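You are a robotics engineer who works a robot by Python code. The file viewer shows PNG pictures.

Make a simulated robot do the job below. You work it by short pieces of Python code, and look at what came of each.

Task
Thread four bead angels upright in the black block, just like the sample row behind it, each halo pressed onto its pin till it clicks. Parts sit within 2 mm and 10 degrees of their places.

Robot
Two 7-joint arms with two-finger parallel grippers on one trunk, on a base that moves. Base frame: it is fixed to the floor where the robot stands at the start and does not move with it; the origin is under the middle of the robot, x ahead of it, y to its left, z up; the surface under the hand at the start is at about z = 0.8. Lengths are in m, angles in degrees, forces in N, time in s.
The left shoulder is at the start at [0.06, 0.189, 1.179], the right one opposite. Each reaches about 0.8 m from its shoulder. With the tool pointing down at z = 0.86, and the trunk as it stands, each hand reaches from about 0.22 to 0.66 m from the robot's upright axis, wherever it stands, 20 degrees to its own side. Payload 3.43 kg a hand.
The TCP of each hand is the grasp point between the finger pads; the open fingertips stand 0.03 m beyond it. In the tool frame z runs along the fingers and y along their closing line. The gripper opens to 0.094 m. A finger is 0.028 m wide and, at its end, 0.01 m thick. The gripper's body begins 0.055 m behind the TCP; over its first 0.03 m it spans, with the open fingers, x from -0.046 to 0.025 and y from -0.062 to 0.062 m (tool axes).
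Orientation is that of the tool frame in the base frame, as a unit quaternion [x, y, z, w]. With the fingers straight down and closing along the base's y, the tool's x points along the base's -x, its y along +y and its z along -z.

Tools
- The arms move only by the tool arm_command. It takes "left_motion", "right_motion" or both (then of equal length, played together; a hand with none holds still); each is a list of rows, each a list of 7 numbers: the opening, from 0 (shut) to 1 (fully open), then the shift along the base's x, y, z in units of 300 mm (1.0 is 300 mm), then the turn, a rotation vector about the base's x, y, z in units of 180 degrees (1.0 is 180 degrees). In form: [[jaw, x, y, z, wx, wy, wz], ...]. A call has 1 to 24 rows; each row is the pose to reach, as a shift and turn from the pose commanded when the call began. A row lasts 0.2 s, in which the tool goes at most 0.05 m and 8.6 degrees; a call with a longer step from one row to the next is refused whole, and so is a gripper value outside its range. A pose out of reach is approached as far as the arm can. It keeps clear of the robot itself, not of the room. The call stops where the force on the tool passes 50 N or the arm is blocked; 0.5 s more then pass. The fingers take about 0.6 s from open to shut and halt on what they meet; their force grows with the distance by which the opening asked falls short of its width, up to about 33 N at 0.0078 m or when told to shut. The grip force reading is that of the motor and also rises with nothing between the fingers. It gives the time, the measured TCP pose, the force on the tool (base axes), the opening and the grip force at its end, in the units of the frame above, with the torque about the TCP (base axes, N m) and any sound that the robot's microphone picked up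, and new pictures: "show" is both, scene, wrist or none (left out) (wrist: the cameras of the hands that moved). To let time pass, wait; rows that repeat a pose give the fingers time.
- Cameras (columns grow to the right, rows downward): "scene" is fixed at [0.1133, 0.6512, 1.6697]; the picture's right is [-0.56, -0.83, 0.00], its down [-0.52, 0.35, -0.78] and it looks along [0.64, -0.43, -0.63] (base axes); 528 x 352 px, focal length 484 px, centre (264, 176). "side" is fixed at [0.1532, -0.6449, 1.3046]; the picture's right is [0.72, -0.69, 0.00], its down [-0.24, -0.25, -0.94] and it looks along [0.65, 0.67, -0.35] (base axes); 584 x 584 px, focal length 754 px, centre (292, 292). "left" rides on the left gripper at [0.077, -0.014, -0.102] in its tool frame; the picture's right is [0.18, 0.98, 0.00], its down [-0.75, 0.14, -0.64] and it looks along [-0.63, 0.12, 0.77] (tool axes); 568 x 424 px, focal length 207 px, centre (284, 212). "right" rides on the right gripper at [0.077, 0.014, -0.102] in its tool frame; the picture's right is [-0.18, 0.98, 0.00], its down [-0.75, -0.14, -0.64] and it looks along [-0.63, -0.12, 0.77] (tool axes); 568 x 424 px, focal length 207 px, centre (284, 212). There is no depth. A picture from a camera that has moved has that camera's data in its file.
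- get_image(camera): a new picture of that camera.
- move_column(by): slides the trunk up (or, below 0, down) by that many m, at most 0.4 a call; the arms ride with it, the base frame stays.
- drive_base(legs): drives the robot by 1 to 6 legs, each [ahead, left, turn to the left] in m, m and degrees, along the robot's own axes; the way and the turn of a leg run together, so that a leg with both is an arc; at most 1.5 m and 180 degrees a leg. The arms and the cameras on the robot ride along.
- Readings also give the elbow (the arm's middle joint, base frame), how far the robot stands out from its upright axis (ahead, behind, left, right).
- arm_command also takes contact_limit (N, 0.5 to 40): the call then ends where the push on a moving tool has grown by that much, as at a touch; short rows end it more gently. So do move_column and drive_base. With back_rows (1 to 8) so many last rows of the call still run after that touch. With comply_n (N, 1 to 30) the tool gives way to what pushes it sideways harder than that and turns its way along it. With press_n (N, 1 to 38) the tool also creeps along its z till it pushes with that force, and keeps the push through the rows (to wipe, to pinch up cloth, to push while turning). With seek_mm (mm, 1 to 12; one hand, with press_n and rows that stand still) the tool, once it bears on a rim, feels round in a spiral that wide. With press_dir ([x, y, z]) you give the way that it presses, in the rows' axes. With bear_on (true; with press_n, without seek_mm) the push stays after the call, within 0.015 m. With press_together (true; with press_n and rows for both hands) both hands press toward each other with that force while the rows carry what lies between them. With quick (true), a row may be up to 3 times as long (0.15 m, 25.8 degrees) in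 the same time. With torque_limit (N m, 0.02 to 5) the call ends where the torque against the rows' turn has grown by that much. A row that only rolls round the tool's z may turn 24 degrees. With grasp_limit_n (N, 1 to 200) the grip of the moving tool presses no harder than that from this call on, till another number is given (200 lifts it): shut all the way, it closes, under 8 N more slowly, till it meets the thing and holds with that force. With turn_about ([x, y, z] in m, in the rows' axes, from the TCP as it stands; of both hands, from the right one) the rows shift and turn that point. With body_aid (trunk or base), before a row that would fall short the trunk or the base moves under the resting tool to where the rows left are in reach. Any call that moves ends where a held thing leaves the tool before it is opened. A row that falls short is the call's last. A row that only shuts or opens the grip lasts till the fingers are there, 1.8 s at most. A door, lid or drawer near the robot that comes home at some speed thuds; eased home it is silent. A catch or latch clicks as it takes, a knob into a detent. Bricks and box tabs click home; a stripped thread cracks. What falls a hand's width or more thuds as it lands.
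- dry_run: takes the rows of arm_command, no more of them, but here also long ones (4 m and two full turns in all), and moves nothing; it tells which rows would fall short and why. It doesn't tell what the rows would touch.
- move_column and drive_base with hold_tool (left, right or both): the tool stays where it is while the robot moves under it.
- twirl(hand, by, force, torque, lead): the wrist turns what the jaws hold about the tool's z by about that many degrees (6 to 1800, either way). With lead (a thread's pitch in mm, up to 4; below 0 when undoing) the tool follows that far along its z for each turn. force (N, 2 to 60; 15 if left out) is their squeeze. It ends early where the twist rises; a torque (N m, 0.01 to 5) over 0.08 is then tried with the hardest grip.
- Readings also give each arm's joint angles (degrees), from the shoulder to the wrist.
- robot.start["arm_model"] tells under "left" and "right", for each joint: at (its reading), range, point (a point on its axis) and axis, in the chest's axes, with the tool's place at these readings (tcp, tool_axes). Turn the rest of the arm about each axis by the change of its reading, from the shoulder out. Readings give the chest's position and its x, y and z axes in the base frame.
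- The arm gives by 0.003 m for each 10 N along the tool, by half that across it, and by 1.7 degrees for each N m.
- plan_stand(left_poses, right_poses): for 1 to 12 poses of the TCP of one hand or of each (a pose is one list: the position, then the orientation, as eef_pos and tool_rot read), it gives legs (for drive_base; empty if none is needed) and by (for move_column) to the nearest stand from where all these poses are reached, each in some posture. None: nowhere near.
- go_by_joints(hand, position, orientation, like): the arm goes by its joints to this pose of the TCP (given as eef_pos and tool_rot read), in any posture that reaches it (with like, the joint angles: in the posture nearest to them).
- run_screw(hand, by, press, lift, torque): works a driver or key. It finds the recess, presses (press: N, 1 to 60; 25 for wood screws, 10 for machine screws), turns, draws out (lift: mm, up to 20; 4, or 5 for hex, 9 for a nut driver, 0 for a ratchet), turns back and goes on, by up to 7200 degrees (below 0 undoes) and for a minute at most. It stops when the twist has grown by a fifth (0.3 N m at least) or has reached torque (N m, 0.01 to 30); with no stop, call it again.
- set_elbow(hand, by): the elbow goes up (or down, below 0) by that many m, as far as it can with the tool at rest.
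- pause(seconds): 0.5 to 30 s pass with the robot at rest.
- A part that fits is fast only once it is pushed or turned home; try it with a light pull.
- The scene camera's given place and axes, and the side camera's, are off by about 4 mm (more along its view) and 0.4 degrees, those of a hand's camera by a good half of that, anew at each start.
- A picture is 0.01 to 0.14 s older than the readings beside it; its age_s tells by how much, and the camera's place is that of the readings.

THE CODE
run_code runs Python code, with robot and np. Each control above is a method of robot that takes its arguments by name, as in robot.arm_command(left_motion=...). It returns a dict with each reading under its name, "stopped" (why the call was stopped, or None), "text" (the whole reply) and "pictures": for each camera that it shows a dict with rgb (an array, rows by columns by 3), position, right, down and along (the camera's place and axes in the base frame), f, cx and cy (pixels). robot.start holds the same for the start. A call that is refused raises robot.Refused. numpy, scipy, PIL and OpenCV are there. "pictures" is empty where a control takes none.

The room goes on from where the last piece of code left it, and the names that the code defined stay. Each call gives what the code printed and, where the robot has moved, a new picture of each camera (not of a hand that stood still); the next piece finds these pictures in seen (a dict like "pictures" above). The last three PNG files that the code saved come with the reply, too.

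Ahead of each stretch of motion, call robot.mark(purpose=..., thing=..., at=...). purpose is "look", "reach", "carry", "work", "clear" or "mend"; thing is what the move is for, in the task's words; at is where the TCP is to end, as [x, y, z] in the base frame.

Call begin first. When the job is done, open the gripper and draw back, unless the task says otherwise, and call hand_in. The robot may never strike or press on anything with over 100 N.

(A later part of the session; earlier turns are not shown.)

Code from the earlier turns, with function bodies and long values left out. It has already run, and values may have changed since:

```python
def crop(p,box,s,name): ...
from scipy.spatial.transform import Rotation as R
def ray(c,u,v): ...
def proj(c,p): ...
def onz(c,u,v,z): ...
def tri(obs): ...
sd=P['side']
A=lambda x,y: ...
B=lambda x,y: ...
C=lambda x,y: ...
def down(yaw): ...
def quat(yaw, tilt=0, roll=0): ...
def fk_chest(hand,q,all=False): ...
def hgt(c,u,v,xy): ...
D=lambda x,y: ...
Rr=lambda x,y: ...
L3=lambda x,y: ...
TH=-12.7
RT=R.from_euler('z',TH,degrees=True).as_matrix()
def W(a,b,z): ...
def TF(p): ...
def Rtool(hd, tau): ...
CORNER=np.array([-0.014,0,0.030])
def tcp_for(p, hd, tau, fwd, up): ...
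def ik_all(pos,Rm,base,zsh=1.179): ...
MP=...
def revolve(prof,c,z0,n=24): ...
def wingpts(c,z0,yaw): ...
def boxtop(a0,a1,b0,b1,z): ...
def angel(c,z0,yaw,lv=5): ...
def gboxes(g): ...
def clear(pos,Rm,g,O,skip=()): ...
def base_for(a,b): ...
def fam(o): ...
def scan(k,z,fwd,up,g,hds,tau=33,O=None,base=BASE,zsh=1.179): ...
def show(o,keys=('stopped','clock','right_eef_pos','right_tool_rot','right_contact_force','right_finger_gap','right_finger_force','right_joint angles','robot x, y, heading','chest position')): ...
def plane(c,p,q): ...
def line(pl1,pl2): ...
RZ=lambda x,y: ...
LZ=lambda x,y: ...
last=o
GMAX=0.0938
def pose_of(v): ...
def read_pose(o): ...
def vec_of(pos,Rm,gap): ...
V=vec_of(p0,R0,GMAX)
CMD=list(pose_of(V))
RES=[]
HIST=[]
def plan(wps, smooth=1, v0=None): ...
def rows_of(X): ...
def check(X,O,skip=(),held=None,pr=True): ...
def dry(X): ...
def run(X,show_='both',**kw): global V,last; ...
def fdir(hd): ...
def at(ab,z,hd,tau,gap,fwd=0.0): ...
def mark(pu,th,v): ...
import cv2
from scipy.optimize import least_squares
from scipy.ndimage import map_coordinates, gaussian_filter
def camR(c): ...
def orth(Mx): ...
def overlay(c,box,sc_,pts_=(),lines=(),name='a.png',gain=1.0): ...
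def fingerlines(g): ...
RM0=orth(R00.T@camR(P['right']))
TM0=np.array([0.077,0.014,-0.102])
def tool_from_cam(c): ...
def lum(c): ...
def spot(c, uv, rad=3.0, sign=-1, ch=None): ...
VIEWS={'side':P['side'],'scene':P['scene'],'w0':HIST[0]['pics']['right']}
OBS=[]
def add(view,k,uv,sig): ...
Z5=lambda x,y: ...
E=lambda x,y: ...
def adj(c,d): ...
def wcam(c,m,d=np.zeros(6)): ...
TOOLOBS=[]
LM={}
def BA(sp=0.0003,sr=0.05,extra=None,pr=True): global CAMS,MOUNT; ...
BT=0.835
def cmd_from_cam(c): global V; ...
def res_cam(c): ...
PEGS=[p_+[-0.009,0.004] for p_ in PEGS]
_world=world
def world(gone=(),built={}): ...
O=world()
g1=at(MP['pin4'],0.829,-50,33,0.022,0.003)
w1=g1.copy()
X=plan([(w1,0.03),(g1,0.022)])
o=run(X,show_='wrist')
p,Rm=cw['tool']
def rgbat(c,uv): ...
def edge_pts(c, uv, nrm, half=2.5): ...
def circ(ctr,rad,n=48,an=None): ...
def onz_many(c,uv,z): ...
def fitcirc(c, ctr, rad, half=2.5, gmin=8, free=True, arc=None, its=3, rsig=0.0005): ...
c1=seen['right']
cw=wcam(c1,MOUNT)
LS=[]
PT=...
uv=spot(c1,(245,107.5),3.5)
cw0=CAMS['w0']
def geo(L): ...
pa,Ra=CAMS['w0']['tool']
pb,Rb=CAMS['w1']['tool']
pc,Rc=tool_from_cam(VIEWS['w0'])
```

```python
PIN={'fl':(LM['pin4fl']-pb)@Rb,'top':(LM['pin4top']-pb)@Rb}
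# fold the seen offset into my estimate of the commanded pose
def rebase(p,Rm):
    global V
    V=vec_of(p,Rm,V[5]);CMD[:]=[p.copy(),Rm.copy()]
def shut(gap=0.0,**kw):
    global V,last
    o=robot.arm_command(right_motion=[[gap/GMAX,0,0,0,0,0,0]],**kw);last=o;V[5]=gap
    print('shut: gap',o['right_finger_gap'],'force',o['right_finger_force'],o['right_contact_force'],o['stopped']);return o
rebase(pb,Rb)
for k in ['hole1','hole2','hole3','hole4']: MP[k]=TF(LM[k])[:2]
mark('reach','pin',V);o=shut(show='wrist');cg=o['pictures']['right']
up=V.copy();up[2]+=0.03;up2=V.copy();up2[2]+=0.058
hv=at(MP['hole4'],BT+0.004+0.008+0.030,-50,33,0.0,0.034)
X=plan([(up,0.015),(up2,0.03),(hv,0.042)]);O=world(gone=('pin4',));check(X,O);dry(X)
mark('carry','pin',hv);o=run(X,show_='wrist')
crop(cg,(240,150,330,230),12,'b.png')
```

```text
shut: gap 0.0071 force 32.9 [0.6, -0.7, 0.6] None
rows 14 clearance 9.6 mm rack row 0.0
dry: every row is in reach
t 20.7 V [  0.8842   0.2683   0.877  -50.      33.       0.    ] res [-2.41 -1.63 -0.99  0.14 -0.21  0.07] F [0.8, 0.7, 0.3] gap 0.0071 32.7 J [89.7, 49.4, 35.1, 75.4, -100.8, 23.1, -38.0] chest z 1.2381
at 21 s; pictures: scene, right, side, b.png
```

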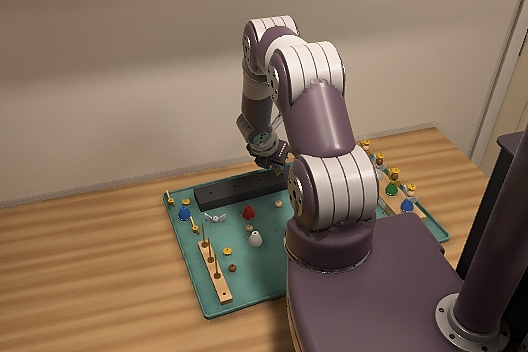

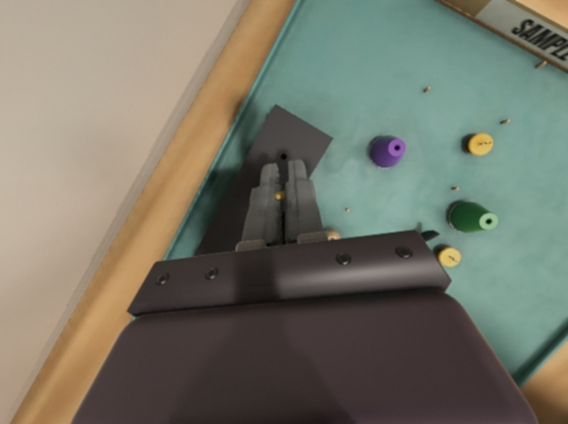

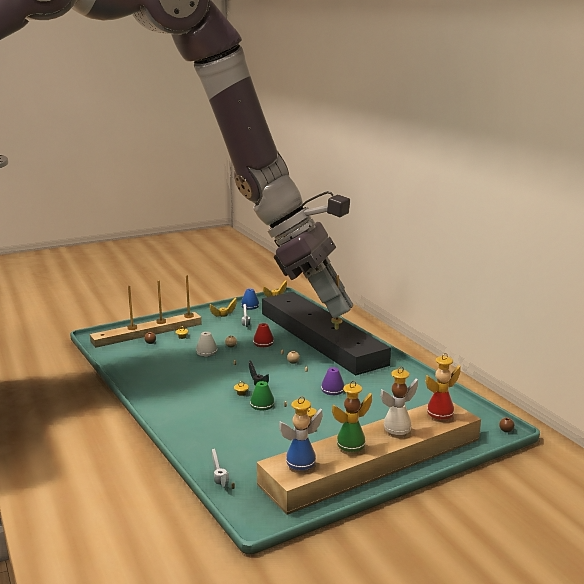

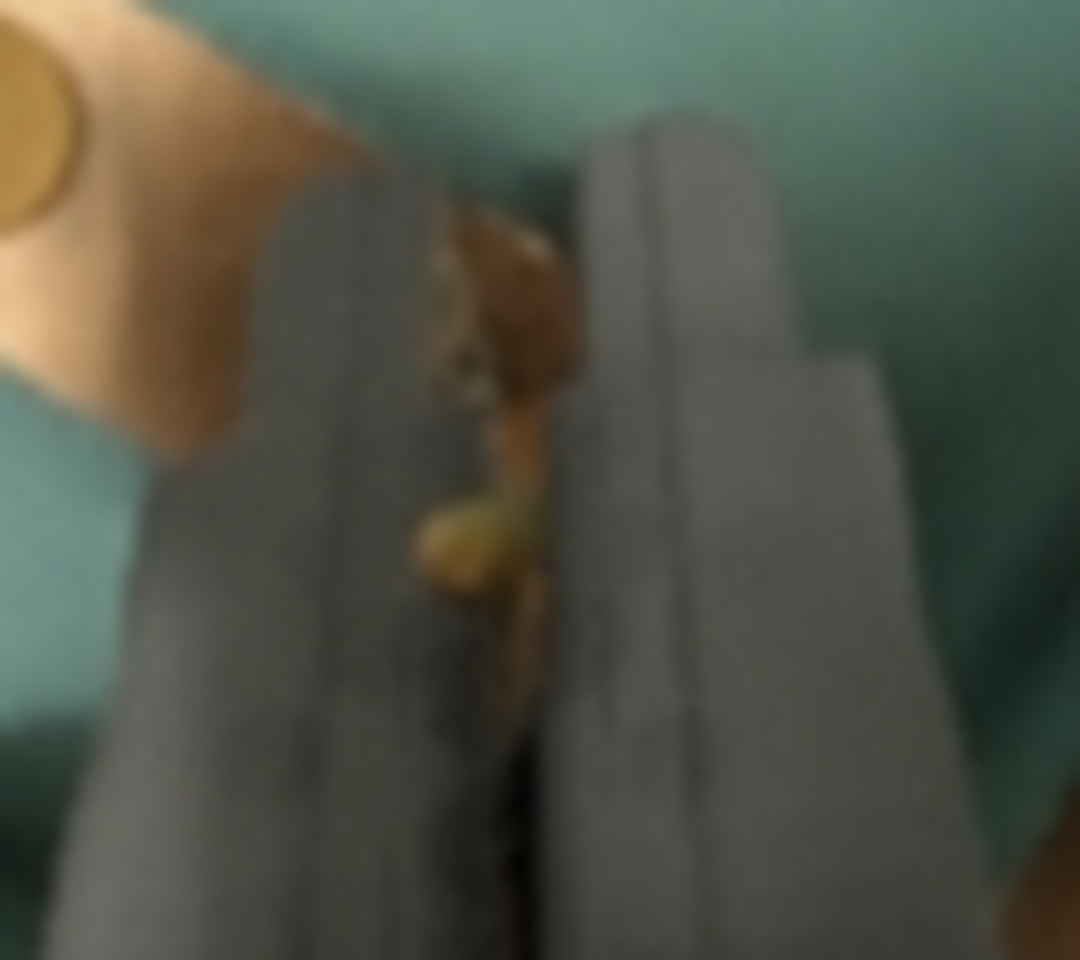

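```python
c2=seen['right'];s2=seen['side']
def guess(c):
    # wrist camera at my estimate of the commanded pose
    return cam_at(c,CMD[0],CMD[1])
def cam_at(c,p,Rt):
    c=dict(c);Rc=Rt@R.from_rotvec(MOUNT[3:]).as_matrix()@RM0;c['position']=p+Rt@(TM0+MOUNT[:3]);c['right'],c['down'],c['along']=Rc.T;c['tool']=(p,Rt);return c
def fixedcam(pic,name='side'):
    c=dict(CAMS[name]);c['rgb']=pic['rgb'];return c
cw=guess(c2);p,Rm=cw['tool'];cs=fixedcam(s2)
pl=np.array([PIN['fl'],PIN['top']])@Rm.T+p
overlay(cs,(310,270,375,350),14,pts_=[proj(cs,LM['hole4'])],lines=[proj(cs,pl),proj(cs,circ(pl[0],0.008))]+[proj(cs,L_@Rm.T+p) for L_ in fingerlines(0.007)],name='a.png',gain=1.6)
overlay(cw,(230,70,540,290),5,pts_=[proj(cw,LM[k]) for k in ['hole4','purple','green','bcNR']]+list(proj(cw,pl)),name='b.png',gain=1.2)
overlay(cs,(310,270,375,350),14,name='c.png',gain=1.6)
```

```text
at 21 s; pictures: a.png, b.png, c.png
```

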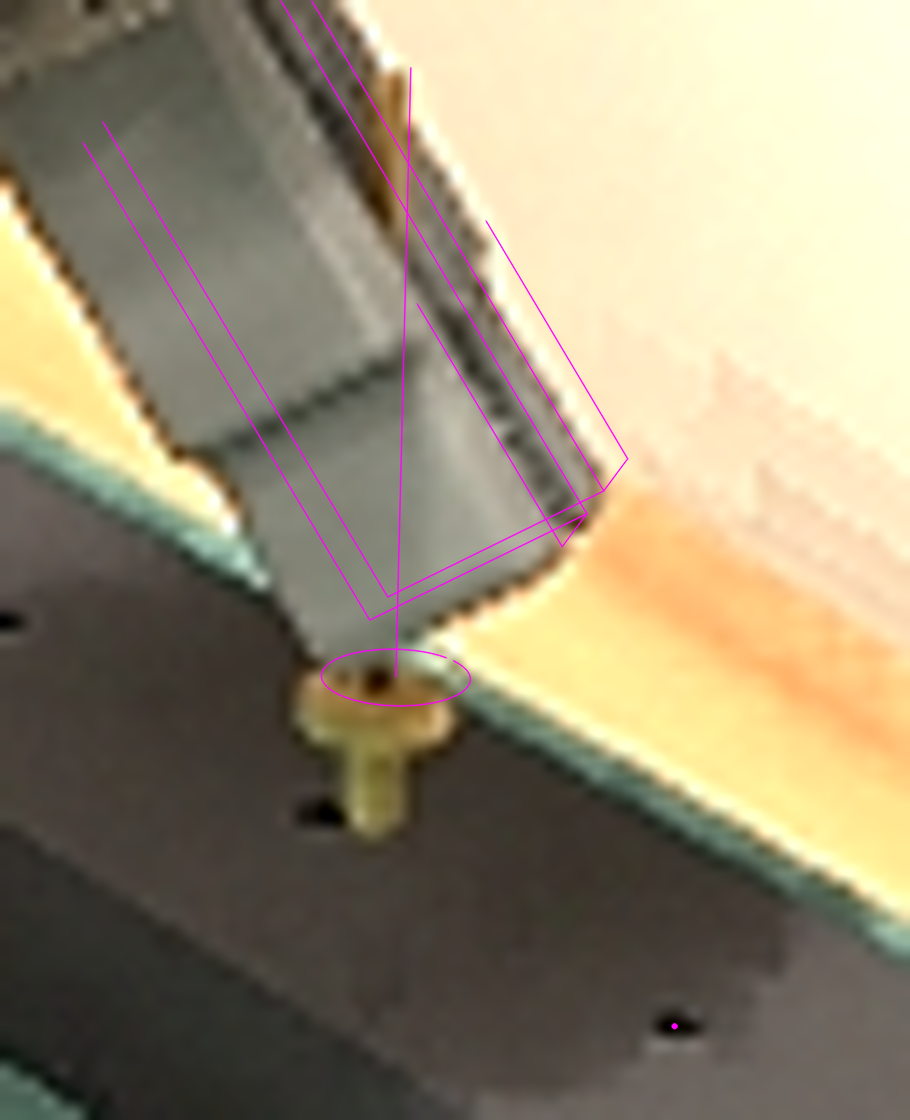

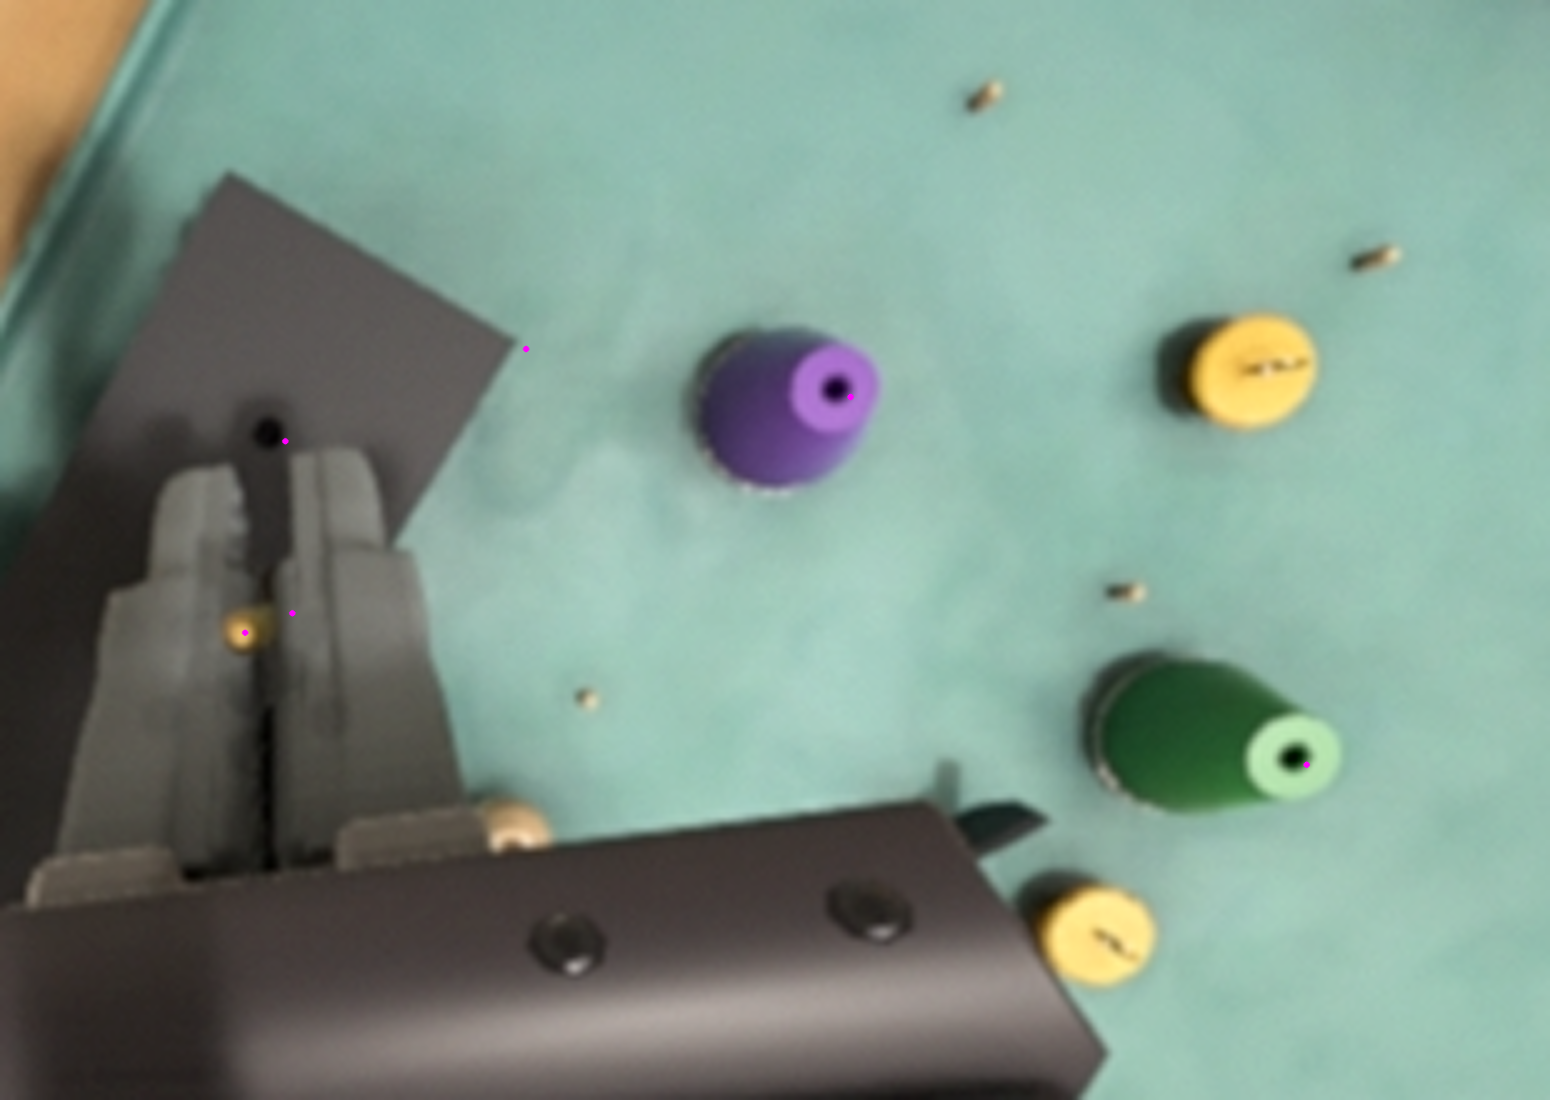

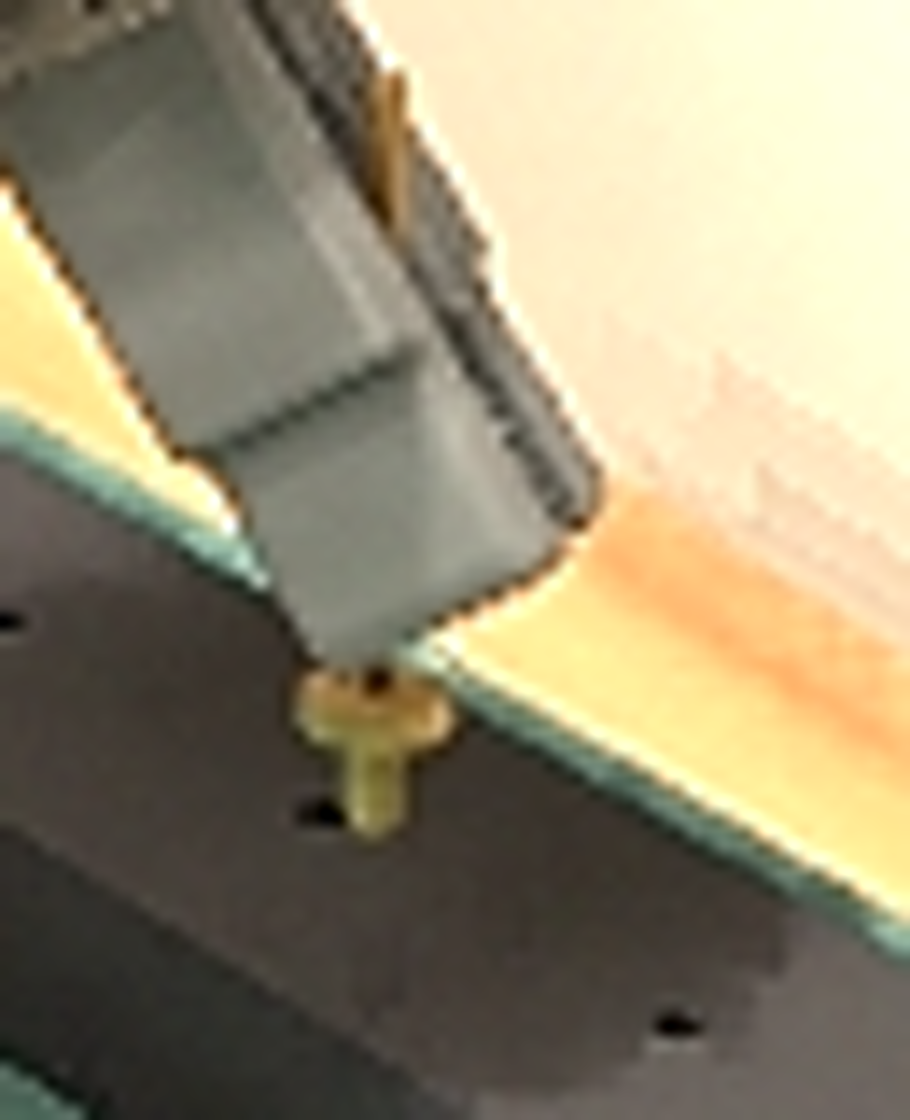

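```python
VIEWS['w2']=c2;Z2=lambda x,y:np.array([230+x/5,70+y/5])
for k,xy in {'hole4':(268,432),'purple':(835,388),'green':(1294,757)}.items(): add('w2',k,spot(c2,Z2(*xy),4.5),0.2)
for k,xy in {'bcNR':(518,341),'bcFR':(229,170)}.items(): add('w2',k,Z2(*xy),0.4)
cw=wcam(c2,MOUNT)
for k,xy in {'halo3':(1253,371),'halo2':(1099,936)}.items():
    F=fitcirc(cw,onz(cw,*Z2(*xy),0.817),0.0105);add('w2',k,F['uv'],0.3);print(k,F['r'],F['n'])
add('scene','halo3',A(967,428)[1:],0.4);add('scene','halo2',A(820,538)[1:],0.4);add('side','halo2',B(906,683)[1:],0.5);add('side','bcFR',C(802,72)[1:],0.5);add('scene','bcFR',A(701,225)[1:],0.5)
add('side','hole3',spot(sd,(310+322/14,270+814/14),2.0),0.3)
_geo=geo
def geo(L):
    r_=_geo(L);r_.append((L['bcFR'][2]-L['hole1'][2])/0.0005)
    for k in('halo2','halo3','halo4'):r_.append((L[k][2]-L['halo1'][2])/0.0004)
    return r_
BA(sp=0.001,sr=0.15,extra=geo)
for k in LM: print(k,np.round(TF(LM[k])*1000,1))
pb,Rb=CAMS['w1']['tool'];PIN={'fl':(LM['pin4fl']-pb)@Rb,'top':(LM['pin4top']-pb)@Rb};print(PIN)
p,Rm=CAMS['w2']['tool'];cs=fixedcam(s2);pl=np.array([PIN['fl'],PIN['top']])@Rm.T+p
print('vs cmd',np.round(TF(p-CMD[0])*1000,2),np.round(np.degrees(RT.T@R.from_matrix(Rm@CMD[1].T).as_rotvec()),2))
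print(proj(cs,pl),proj(CAMS['w2'],pl),spot(c2,(278.4,196.6),2.5,1))
overlay(cs,(320,270,360,335),18,lines=[proj(cs,pl),proj(cs,circ(pl[0],0.008)),proj(cs,circ(pl[0]-[0,0,0.003],0.008)),proj(cs,circ(pl[0]-[0,0,0.015],0.002))],name='a.png',gain=1.6)
```

```text
halo3 0.010108409614746053 48
halo2 0.010043693630413787 48
side [-1.48 -0.14 -3.86] [-0.059  0.028  0.535]
scene [-0.27 -1.45 -2.55] [ 0.265  0.039 -0.005]
mount [ 0.65 -1.62  0.65] [-0.171 -0.031 -0.171]
w0 [ 0.27 -0.63 -0.18] [ 0.017 -0.01  -0.014]
w1 [-0.02  1.42  0.41] [-0.036  0.084  0.047]
w2 [-0.18 -0.52  0.02] [-0.009  0.019 -0.019]
w0 rms 0.18 []
scene rms 0.15 []
side rms 0.27 [('pin4fl', [0.2, -1.0])]
w1 rms 0.18 []
w2 rms 0.05 []
G1 [812.  514.4 815.7]
G2 [933.7 547.7 815.9]
S1 [826.6 458.2 815.7]
bcFL [934.7 483.9 833.4]
bcNL [871.9 484.2 833. ]
bcNLlow [871.9 483.4 805.2]
bcNR [874.8 205.5 833.5]
blue [871.6 527.  835. ]
green [715.8 198.2 835.2]
halo1 [712.6 463.7 814.2]
halo4 [916.2 511.8 814.2]
headD1 [660.7 468.9 820.3]
headL1 [764.7 391.3 820.9]
hole1 [904.2 446.8 833.4]
hole2 [904.9 379.1 833.4]
hole3 [905.6 311.3 833.4]
hole4 [906.3 243.6 833.4]
pin1fl [745.2 509.  821.4]
pin1top [745.5 508.7 890.9]
pin2fl [695.4 508.8 821.4]
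pin2top [695.2 508.8 890.8]
pin3fl [645.7 508.6 821.4]
pin3top [645.7 508.4 890.8]
pin4fl [596.  508.4 821.4]
pin4top [595.7 508.  890.9]
purple [821.2 184.7 835.2]
rackFL [762.9 521.7 816.4]
rackFR [761.7 495.9 817.9]
red [814.7 374.5 835. ]
white [722.9 390.1 835.1]
bcFR [937.7 205.8 833.3]
halo2 [707.2 241.8 814.2]
halo3 [751.  136.1 814.2]
{'fl': array([-0.01670291, -0.00081448,  0.03748008]), 'top': array([ 0.02139841, -0.00010422, -0.0206391 ])}
vs cmd [-3.36  0.52 -0.4 ] [ 0.11 -0.15 -0.02]
[[336.68553618 319.17424621]
 [337.68992695 275.58835921]] [[288.47685783 192.64789259]
 [279.04301285 196.54471817]] [278.21719838 196.7643041 ]
at 21 s; pictures: a.png
```

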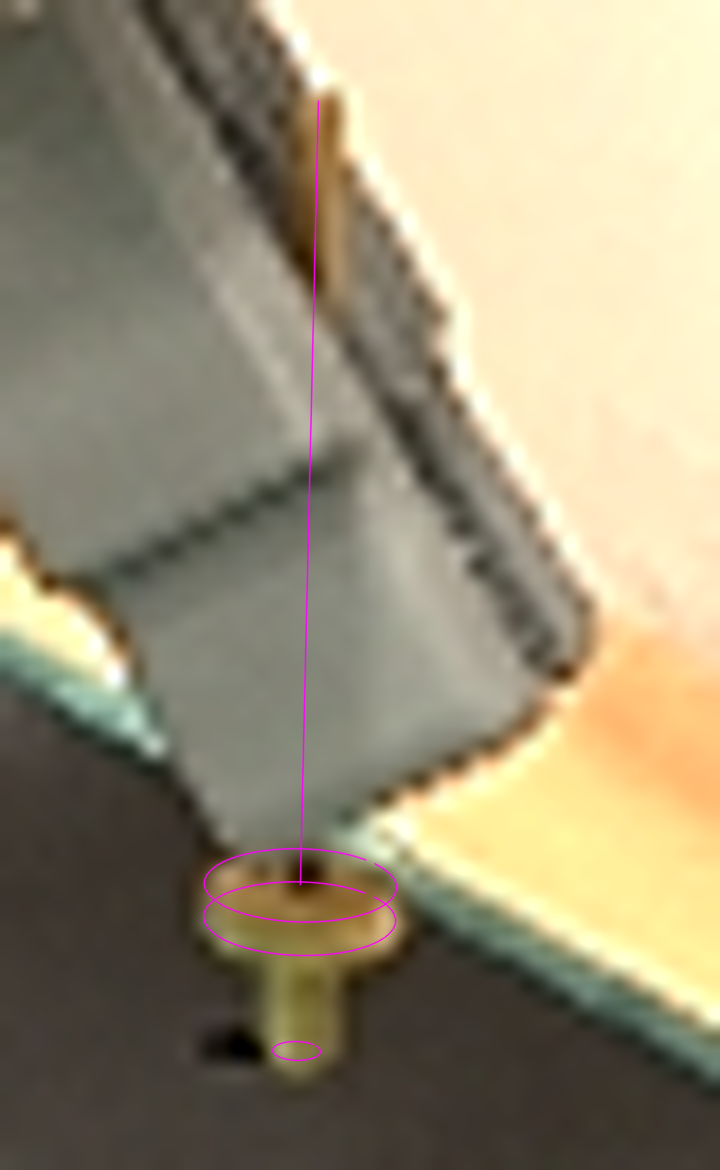

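```python
def blockmodel():
    h1,h4=LM['hole1'],LM['hole4'];e=(h1-h4);e[2]=0;e/=np.linalg.norm(e);w=np.array([e[1],-e[0],0])
    return h1,h4,e,w
BW,BE=0.0314,0.0377
def blockedges():
    h1,h4,e,w=blockmodel();c=[h1+e*BE+w*BW,h4-e*BE+w*BW,h4-e*BE-w*BW,h1+e*BE-w*BW];return [(c[i],c[(i+1)%4]) for i in range(4)]
def gmask(cw,gap,held=0.0):
    m=np.zeros((424,568),np.uint8);cv2.fillPoly(m,[np.array([[155,260],[417,229],[452,280],[540,424],[66,424],[126,312]])],1)
    p,Rt=cw['tool']
    for lo,hi in gboxes(max(gap-0.003,0.001))[3:]:
        pts_=np.array([[x,y,z] for x in(lo[0],hi[0]) for y in(lo[1]-0.002,hi[1]+0.003) for z in(lo[2],hi[2])])
        cv2.fillPoly(m,[cv2.convexHull(proj(cw,pts_@Rt.T+p).round().astype(np.int32))],1)
    return cv2.dilate(m,np.ones((7,7),np.uint8))
GONE={'pin4'}
HOLES=['hole1','hole2','hole3','hole4','white','red','green','blue','purple','G1','G2','S1','S2','headL1','headL2','headD1','headD2']
def locate(c,gap=None,pr=True,name='a.png',use=None,hide=(),box=(100,0,568,300),sc_=3):
    gap=last['right_finger_gap'] if gap is None else gap
    pc,Rc=tool_from_cam(c);pr_,Rr_=read_pose(last)
    p0=(pc+pr_)/2;R0=R.from_matrix([Rc,Rr_]).mean().as_matrix();x=np.zeros(6)
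    cam=lambda x:cam_at(c,p0+x[:3],R.from_rotvec(x[3:]).as_matrix()@R0)
    mk=gmask(cam(x),gap)
    for hh in hide: cv2.fillPoly(mk,[cv2.convexHull(proj(cam(x),hh).round().astype(np.int32))],1)
    vis=lambda uv:(uv[:,0]>5)&(uv[:,0]<563)&(uv[:,1]>5)&(uv[:,1]<419)&(mk[np.clip(uv[:,1].astype(int),0,423),np.clip(uv[:,0].astype(int),0,567)]==0)
    I=gaussian_filter(lum(c),1.2)-gaussian_filter(lum(c),4)
    for it,half in enumerate((4.0,2.0,1.5)):
        cw=cam(x);S=[];Ed=[]
        for k in (use or HOLES):
            if k in GONE or k not in LM: continue
            uv=proj(cw,LM[k]);d=(LM[k]-cw['position'])@cw['along']
            if d<0.03 or not vis(uv[None])[0]: continue
            h=int(half+1);u0,v0=int(uv[0]),int(uv[1]);win=I[max(v0-h,0):v0+h+1,max(u0-h,0):u0+h+1];j=np.unravel_index(win.argmin(),win.shape)
            if win.min()>-4: continue
            S.append((k,LM[k],spot(c,(max(u0-h,0)+j[1]+.5,max(v0-h,0)+j[0]+.5),max(2.5,0.0042*206/d))))
        for k in ['halo1','halo2','halo3','halo4','pin1fl','pin2fl','pin3fl','pin4fl']:
            if k.replace('fl','') in GONE or (use and k not in use): continue
            rad=0.0102 if k[0]=='h' else 0.0079
            if (LM[k]-cw['position'])@cw['along']>0.03 and vis(proj(cw,circ(LM[k],rad,8))).all():
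                try:
                    F=fitcirc(cw,LM[k],rad,half=half+0.5,rsig=0.0002)
                    if F['n']>28:S.append((k,LM[k],F['uv']))
                except Exception: pass
        for a_,b_ in blockedges():
            n_=int(np.linalg.norm(b_-a_)/0.004);X=a_+np.linspace(0.04,0.96,n_)[:,None]*(b_-a_);X=X[(X-cw['position'])@cw['along']>0.03]
            if len(X)<2: continue
            uv=proj(cw,X);ok=vis(uv)
            if ok.sum()<3: continue
            t=uv[-1]-uv[0];t/=np.linalg.norm(t);nr=np.array([t[1],-t[0]]);e,g,k2=edge_pts(c,uv[ok],np.tile(nr,(ok.sum(),1)),half);k2&=g>6
            if k2.sum()>2: Ed.append((X[ok][k2],e[k2],nr))
        def f(x):
            cw=cam(x);r_=[x[:3]/0.001,x[3:]/np.radians(0.1)]
            for k,X,uv in S:r_.append((proj(cw,X)-uv)/(0.2 if k.startswith('hole') else 0.35))
            for X,e,nr in Ed:r_.append((proj(cw,X)-e)@nr/(0.25*np.sqrt(max(1,len(X)/3))))
            return np.concatenate(r_)
        so=least_squares(f,x,x_scale=0.001,loss='soft_l1',f_scale=1.0);x=so.x
    cw=cam(x);cw['S']=S
    if pr:
        p,Rt=cw['tool'];print('located: vs readings',np.round(TF(x[:3])*1000,1),np.round(np.degrees(x[3:]),2),'vs cmd',np.round(TF(p+Rt@CORNER-CMD[0]-CMD[1]@CORNER)*1000,2),np.round(np.degrees(RT.T@R.from_matrix(Rt@CMD[1].T).as_rotvec()),2))
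        print('  ',[(k,np.round(proj(cw,X)-uv,1).tolist()) for k,X,uv in S],'edges',[(len(X),round(float(np.median((proj(cw,X)-e)@nr)),2)) for X,e,nr in Ed])
    if name: overlay(cw,box,sc_,pts_=[uv for k,X,uv in S]+[e_ for X,e,nr in Ed for e_ in e],name=name)
    return cw
cw=locate(c2,name=None);print(TF(cw['tool'][0]-CAMS['w2']['tool'][0])*1000)
dn=Rb.T@np.array([0,0,-1.]);STUB=PIN['fl']+dn*0.0165;STUB[1]=-0.0005
def aim(cw,pt_tool,target,hd=None,tau=None,gap=None):
    # pose vector that puts the tool point on the target (world)
    v=V.copy()
    if hd is not None:v[3]=hd
    if tau is not None:v[4]=tau
    if gap is not None:v[5]=gap
    Rm=Rtool(v[3],v[4]);v[:3]=TF(np.asarray(target)-Rm@(pt_tool-CORNER));return v
rebase(*CAMS['w2']['tool']);BT=LM['hole4'][2];FL=0.8032
t1=aim(cw,STUB,LM['hole4']+[0,0,0.004],-50,33);print(V,t1)
X=plan([(t1,0.014)]);check(X,O)
mark('carry','pin',t1);o=run(X,show_='wrist')
```

```text
located: vs readings [-0.2  0.9 -0.4] [-0.02  0.25  0.02] vs cmd [-3.09  0.64 -1.15] [0.06 0.05 0.05]
   [('hole4', [0.0, -0.1]), ('green', [0.1, 0.3]), ('purple', [0.3, 0.0]), ('halo3', [0.1, 0.2])] edges [(22, -0.22), (15, -0.02), (6, -0.4)]
[ 0.29289881  0.08284549 -0.74214772]
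[  0.88089249   0.26890186   0.87660296 -50.0165968   33.01452976
   0.        ] [  0.90477432   0.24465368   0.86166844 -50.          33.
   0.        ]
rows 5 clearance 26.7 mm block row 5.7
t 22.1 V [  0.9048   0.2447   0.8617 -50.      33.       0.    ] res [ 3.01 -1.62  0.65  0.14  0.09  0.43] F [0.5, 0.2, -0.4] gap 0.0071 32.9 J [92.7, 57.9, 27.6, 70.8, -95.7, 21.3, -46.9] chest z 1.2381
at 22 s; pictures: scene, right, side
```

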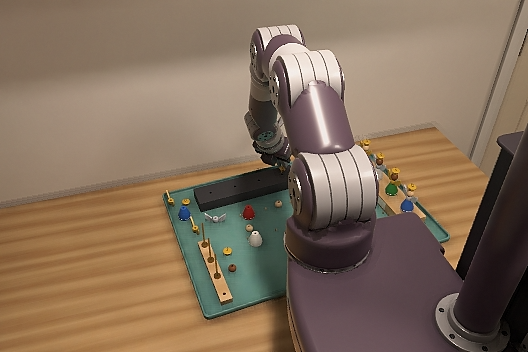

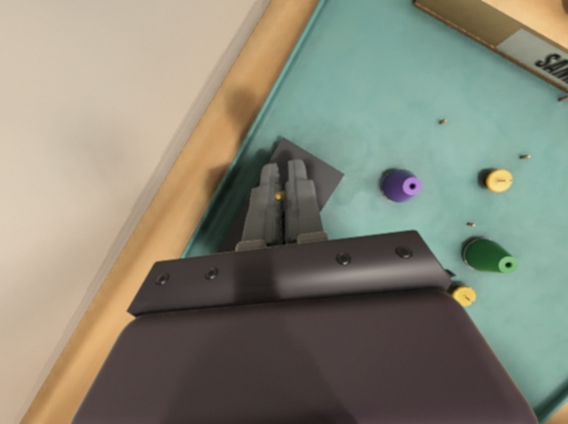

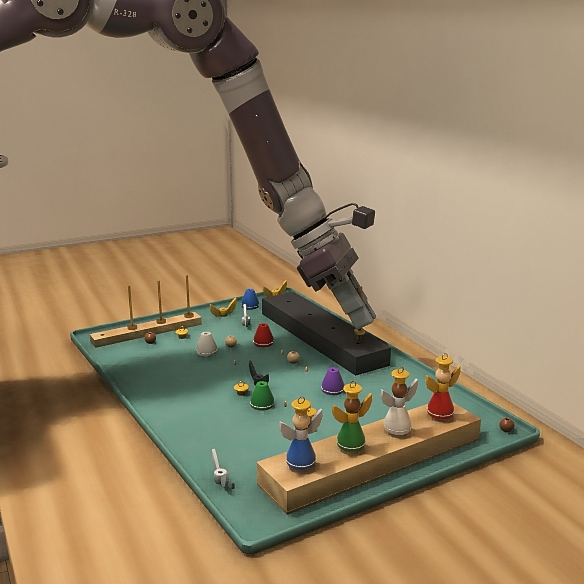

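```python
cw=locate(seen['right'],box=(230,90,540,310),sc_=4);p,Rm=cw['tool']
print('stub - hole',np.round(TF(p+Rm@STUB-LM['hole4'])*1000,2))
cs=fixedcam(seen['side']);pl=np.array([STUB,PIN['top']])@Rm.T+p
overlay(cs,(345,320,375,352),30,pts_=[proj(cs,LM['hole4'])],lines=[proj(cs,pl)],name='b.png',gain=1.8)
```

```text
located: vs readings [-0.9  0.8 -0.8] [-0.    0.34  0.07] vs cmd [ 1.09 -0.01 -0.84] [0.12 0.36 0.45]
   [('green', [0.1, -0.0]), ('purple', [0.5, -0.0]), ('halo3', [0.1, 0.0])] edges [(5, -0.22), (15, -0.06), (4, -0.4)]
stub - hole [0.95 0.05 3.15]
at 22 s; pictures: a.png, b.png
```

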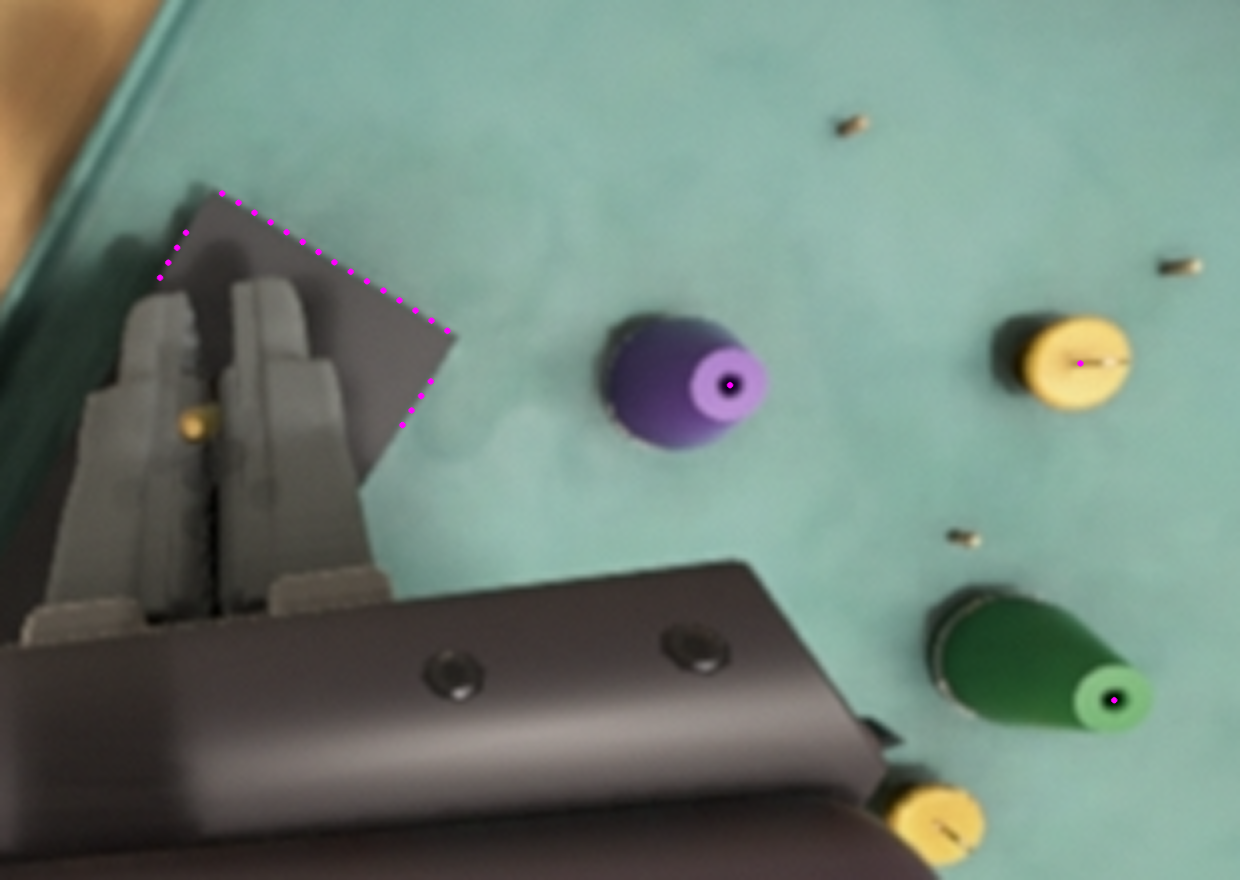

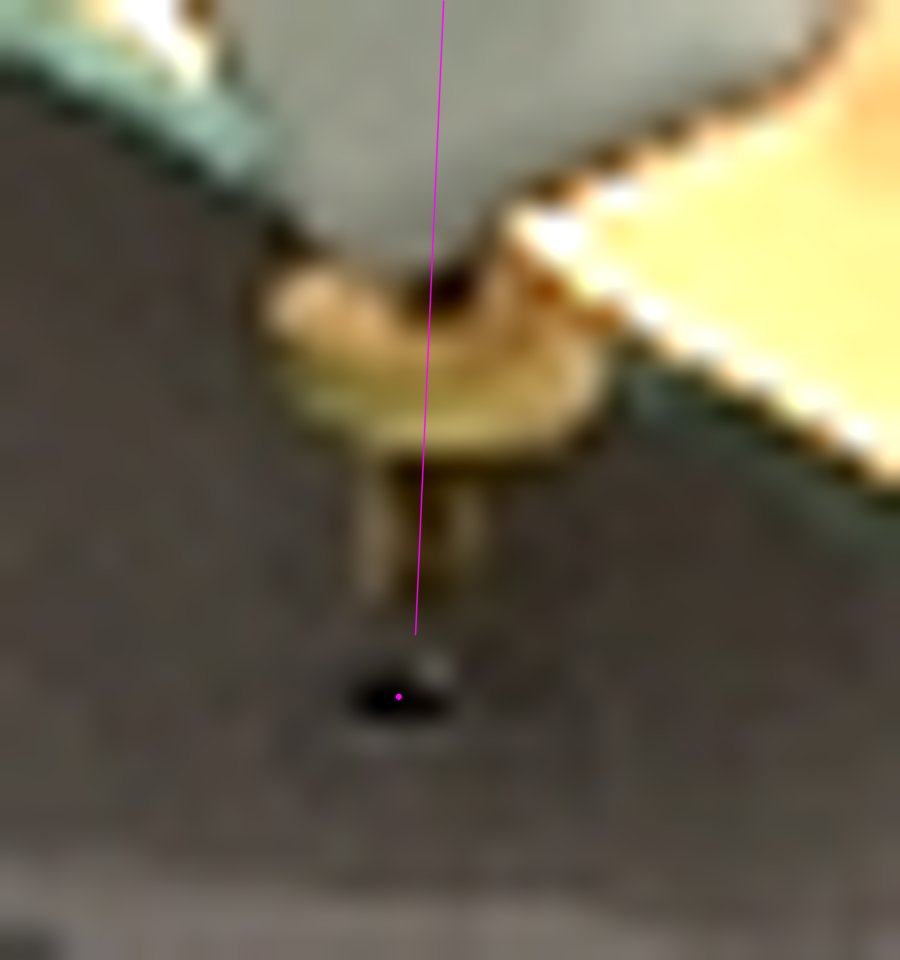

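```python
def nudge(d_ab,dz):
    v=V.copy();v[:2]+=d_ab;v[2]+=dz;return v
def steps(v0,d_ab,dzs):
    return np.array([v0+np.array([d_ab[0],d_ab[1],dz,0,0,0]) for dz in dzs])
rebase(p,Rm);Vs=V.copy()
# keep the present orientation exactly: rows are pure shifts
def shift_rows(ds,gap): return [[float(g_)/GMAX,*(RT@np.asarray(d)/0.3).tolist(),0,0,0] for d,g_ in zip(ds,np.broadcast_to(gap,len(ds)))]
def run_shift(ds,gap,show_='wrist',**kw):
    global V,last
    o=robot.arm_command(right_motion=shift_rows(ds,gap),show=show_,**kw);last=o;g_=float(np.broadcast_to(gap,len(ds))[-1])
    if o['stopped'] or 'seek_mm' in kw or 'press_n' in kw:
        print(o['text'][o['text'].find('chest axes'):]);p,Rm=read_pose(o);V[5]=g_;rebase(p,CMD[1])
    else:
        CMD[0]=CMD[0]+RT@np.asarray(ds[-1]);V[:3]+=ds[-1];V[5]=g_
    print('t %.1f'%o['clock'],'V',np.round(V,4),'F',o['right_contact_force'],'M',o['right_moment'],'gap',o['right_finger_gap'],o['right_finger_force'],'J',o['right_joint angles'])
    for ln in o['text'].split('\n'):
        if 'sound' in ln or 'heard' in ln or 'click' in ln: print(ln)
    return o
e=TF(p+Rm@STUB-LM['hole4'])
ds=[[-e[0],-e[1],-z] for z in [0.0005,0.0015,0.003,0.0045,0.006,0.008,0.0105,0.013,0.015,0.016]]
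mark('carry','pin',nudge(-e[:2],-0.016));o=run_shift(ds,0.0,contact_limit=3)
```

```text
t 24.4 V [  0.9049   0.2446   0.8448 -49.5469  32.6784   0.    ] F [-0.1, 0.4, -0.4] M [-0.02, -0.02, 0.0] gap 0.0071 32.6 J [92.8, 59.8, 29.0, 68.2, -97.7, 21.4, -44.8]
at 24 s; pictures: scene, right, side
```

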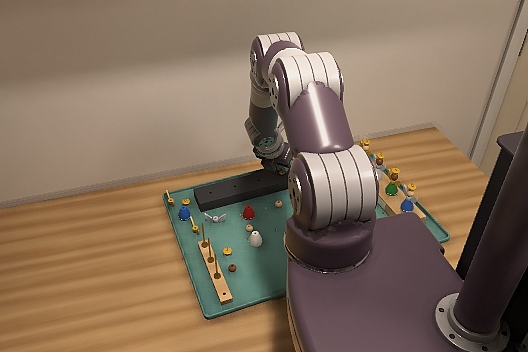

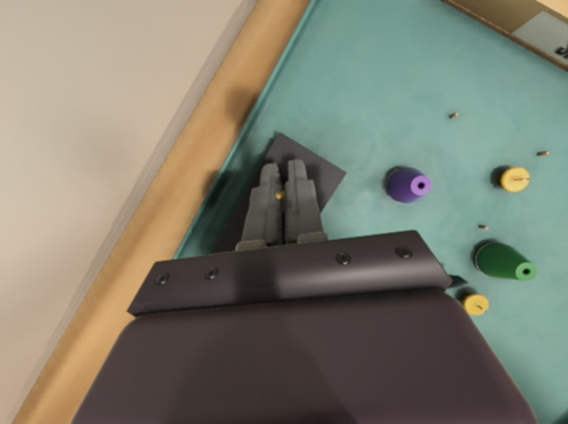

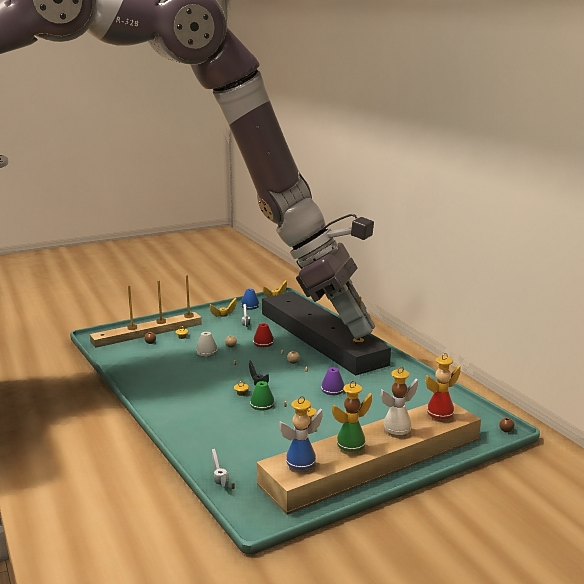

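```python
cw=locate(seen['right'],name=None);p,Rm=cw['tool']
print('stub - hole',np.round(TF(p+Rm@STUB-LM['hole4'])*1000,2),'flange top',np.round(TF(p+Rm@PIN['fl']-LM['hole4'])*1000,2))
cs=fixedcam(seen['side']);pl=np.array([STUB,PIN['top']])@Rm.T+p
overlay(cs,(345,320,375,352),30,pts_=[proj(cs,LM['hole4'])],lines=[proj(cs,circ(LM['hole4'],0.008)),proj(cs,circ(LM['hole4']+[0,0,0.004],0.008))],name='b.png',gain=1.8)
```

```text
located: vs readings [-0.8  1.4 -0.8] [-0.02  0.38 -0.04] vs cmd [-0.4  -0.08  0.98] [ 0.05 -0.07 -0.04]
   [('green', [-0.1, -0.1]), ('purple', [0.5, -0.0]), ('halo3', [0.6, 0.2])] edges [(5, -0.32), (15, -0.06), (4, -0.34)]
stub - hole [ -0.37  -0.06 -11.87] flange top [-0.01  0.05  4.63]
at 24 s; pictures: b.png
```

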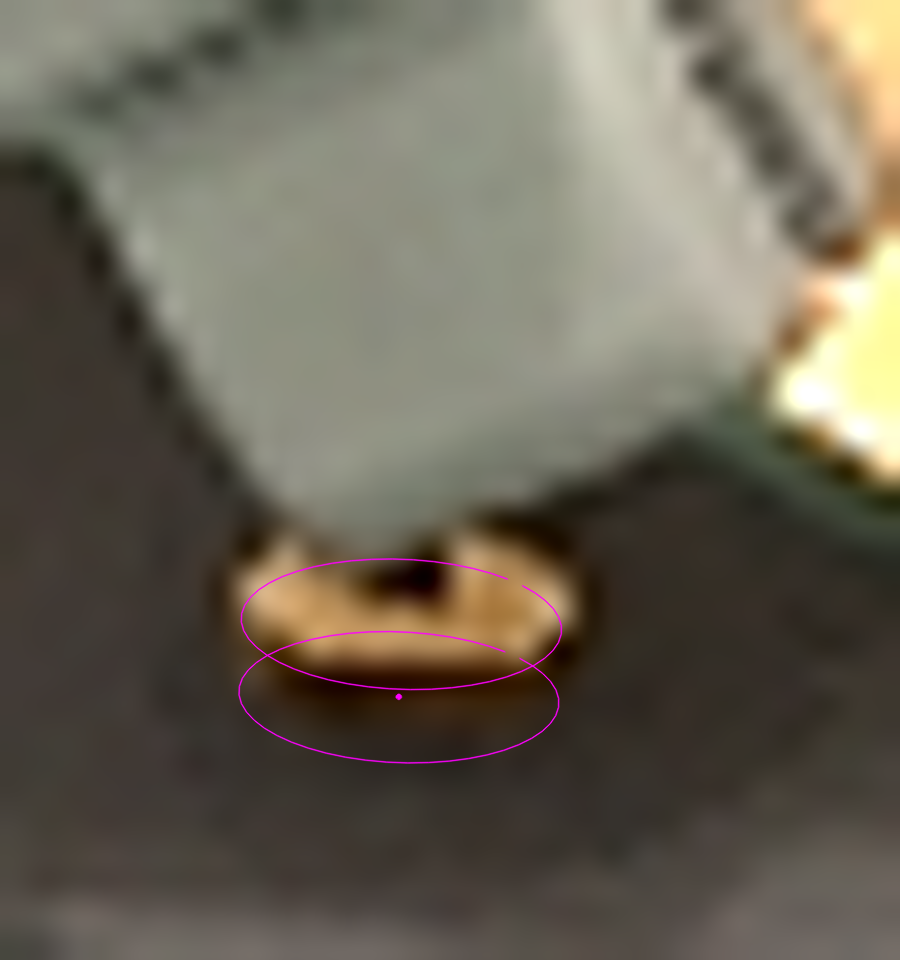

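```python
rebase(p,Rm)
o=run_shift([[0,0,-z] for z in [0.001,0.002,0.003,0.004]],0.0,contact_limit=2.5)
cw=locate(o['pictures']['right'],name=None);p,Rm=cw['tool']
print('flange top',np.round(TF(p+Rm@PIN['fl']-LM['hole4'])*1000,2))
```

```text
chest axes: [[0.3036, 0.9528, 0.0], [-0.9528, 0.3036, 0.0009], [0.0009, -0.0003, 1.0]]
stops so far: 1
stopped in row 4 (right hand): the force on the tool changed by as much as was asked; the commanded pose now lies on the row's line, as far along as the tool got
t 25.9 V [  0.9058   0.2425   0.8451 -49.5824  32.6861   0.    ] F [0.3, -0.1, 1.7] M [0.02, 0.04, 0.0] gap 0.0071 32.6 J [92.7, 60.2, 28.9, 68.1, -97.4, 21.4, -45.0]
located: vs readings [-0.9  1.1 -0.9] [-0.01  0.39  0.01] vs cmd [-1.05  2.4  -1.17] [-0.06  0.11  0.03]
   [('green', [0.0, -0.1]), ('purple', [0.6, 0.0]), ('halo3', [0.2, 0.1])] edges [(6, -0.23), (15, -0.06), (4, -0.36)]
flange top [0.24 0.47 2.74]
at 26 s; pictures: scene, side
```

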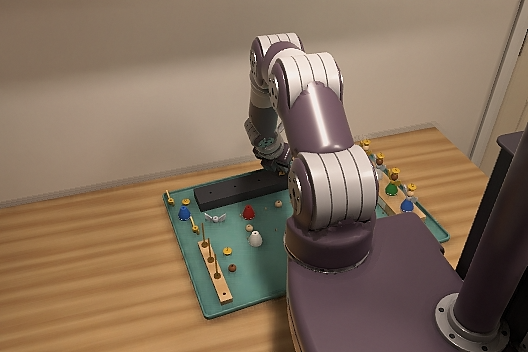

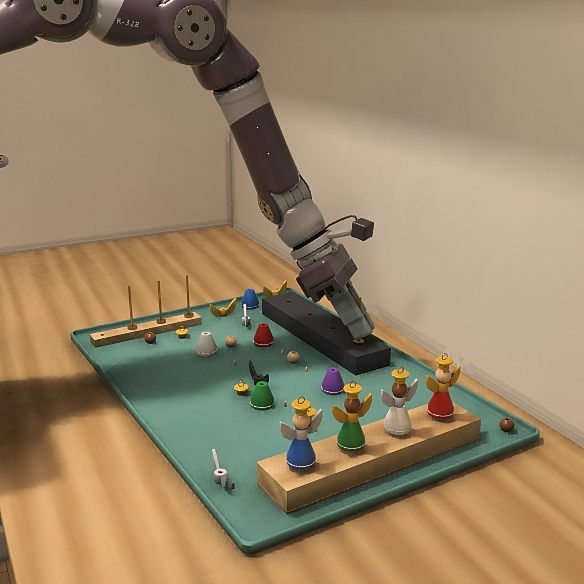

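```python
BW=0.0316
rebase(p,Rm)
for k in ['pin1','pin2','pin3']: MP[k]=TF(LM[k+'fl'])[:2]
for k in ['hole1','hole2','hole3','hole4','white','red','green','blue','purple','G1','G2','S1','headL1','headD1','halo1','halo2','halo3','halo4']: MP[k]=TF(LM[k])[:2]
BUILT={'hole4':1}
def openrow(gap,**kw):
    global last
    o=robot.arm_command(right_motion=[[gap/GMAX,0,0,0,0,0,0]],**kw);last=o;V[5]=gap
    print('open: gap',o['right_finger_gap'],o['right_contact_force'],o['stopped'],[ln for ln in o['text'].split('\n') if 'sound' in ln or 'heard' in ln]);return o
def back(v,d,dz,gap=None):
    v=v.copy();v[:2]-=fdir(v[3])*d;v[2]+=dz
    if gap is not None:v[5]=gap
    return v
def to_pin(k,off=(0,0,0)):
    g1=at(MP[k],0.8295,-50,33,0.022,0.003);g1[:3]+=off;w1=g1.copy();w1[2]=0.905
    mark('clear','pin',back(V,0.03,0.045));openrow(0.022)
    X=plan([(back(V,0.03,0.045),0.025),(w1+[0.01,-0.01,0.01,0,0,0],0.045),(w1+[0,0,-0.015,0,0,0],0.025),(g1,0.022)])
    wv=check(X,world(GONE,BUILT));assert wv[0]>0.003
    mark('reach','pin',g1);return run(X,show_='wrist')
o=to_pin('pin3',(-0.002,0,0))
```

```text
open: gap 0.0219 [-0.1, -0.3, -0.3] None []
rows 16 clearance 7.2 mm pin3 row 16.7
t 30.5 V [ 6.417e-01  5.109e-01  8.295e-01 -5.000e+01  3.300e+01  2.200e-02] res [ 2.6  -1.24  0.71 -0.01 -0.26 -0.44] F [-0.2, 0.0, 0.7] gap 0.0219 0.0 J [34.1, 37.6, 61.1, 84.3, -83.6, 32.7, 5.9] chest z 1.2384
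at 31 s; pictures: scene, right, side
```

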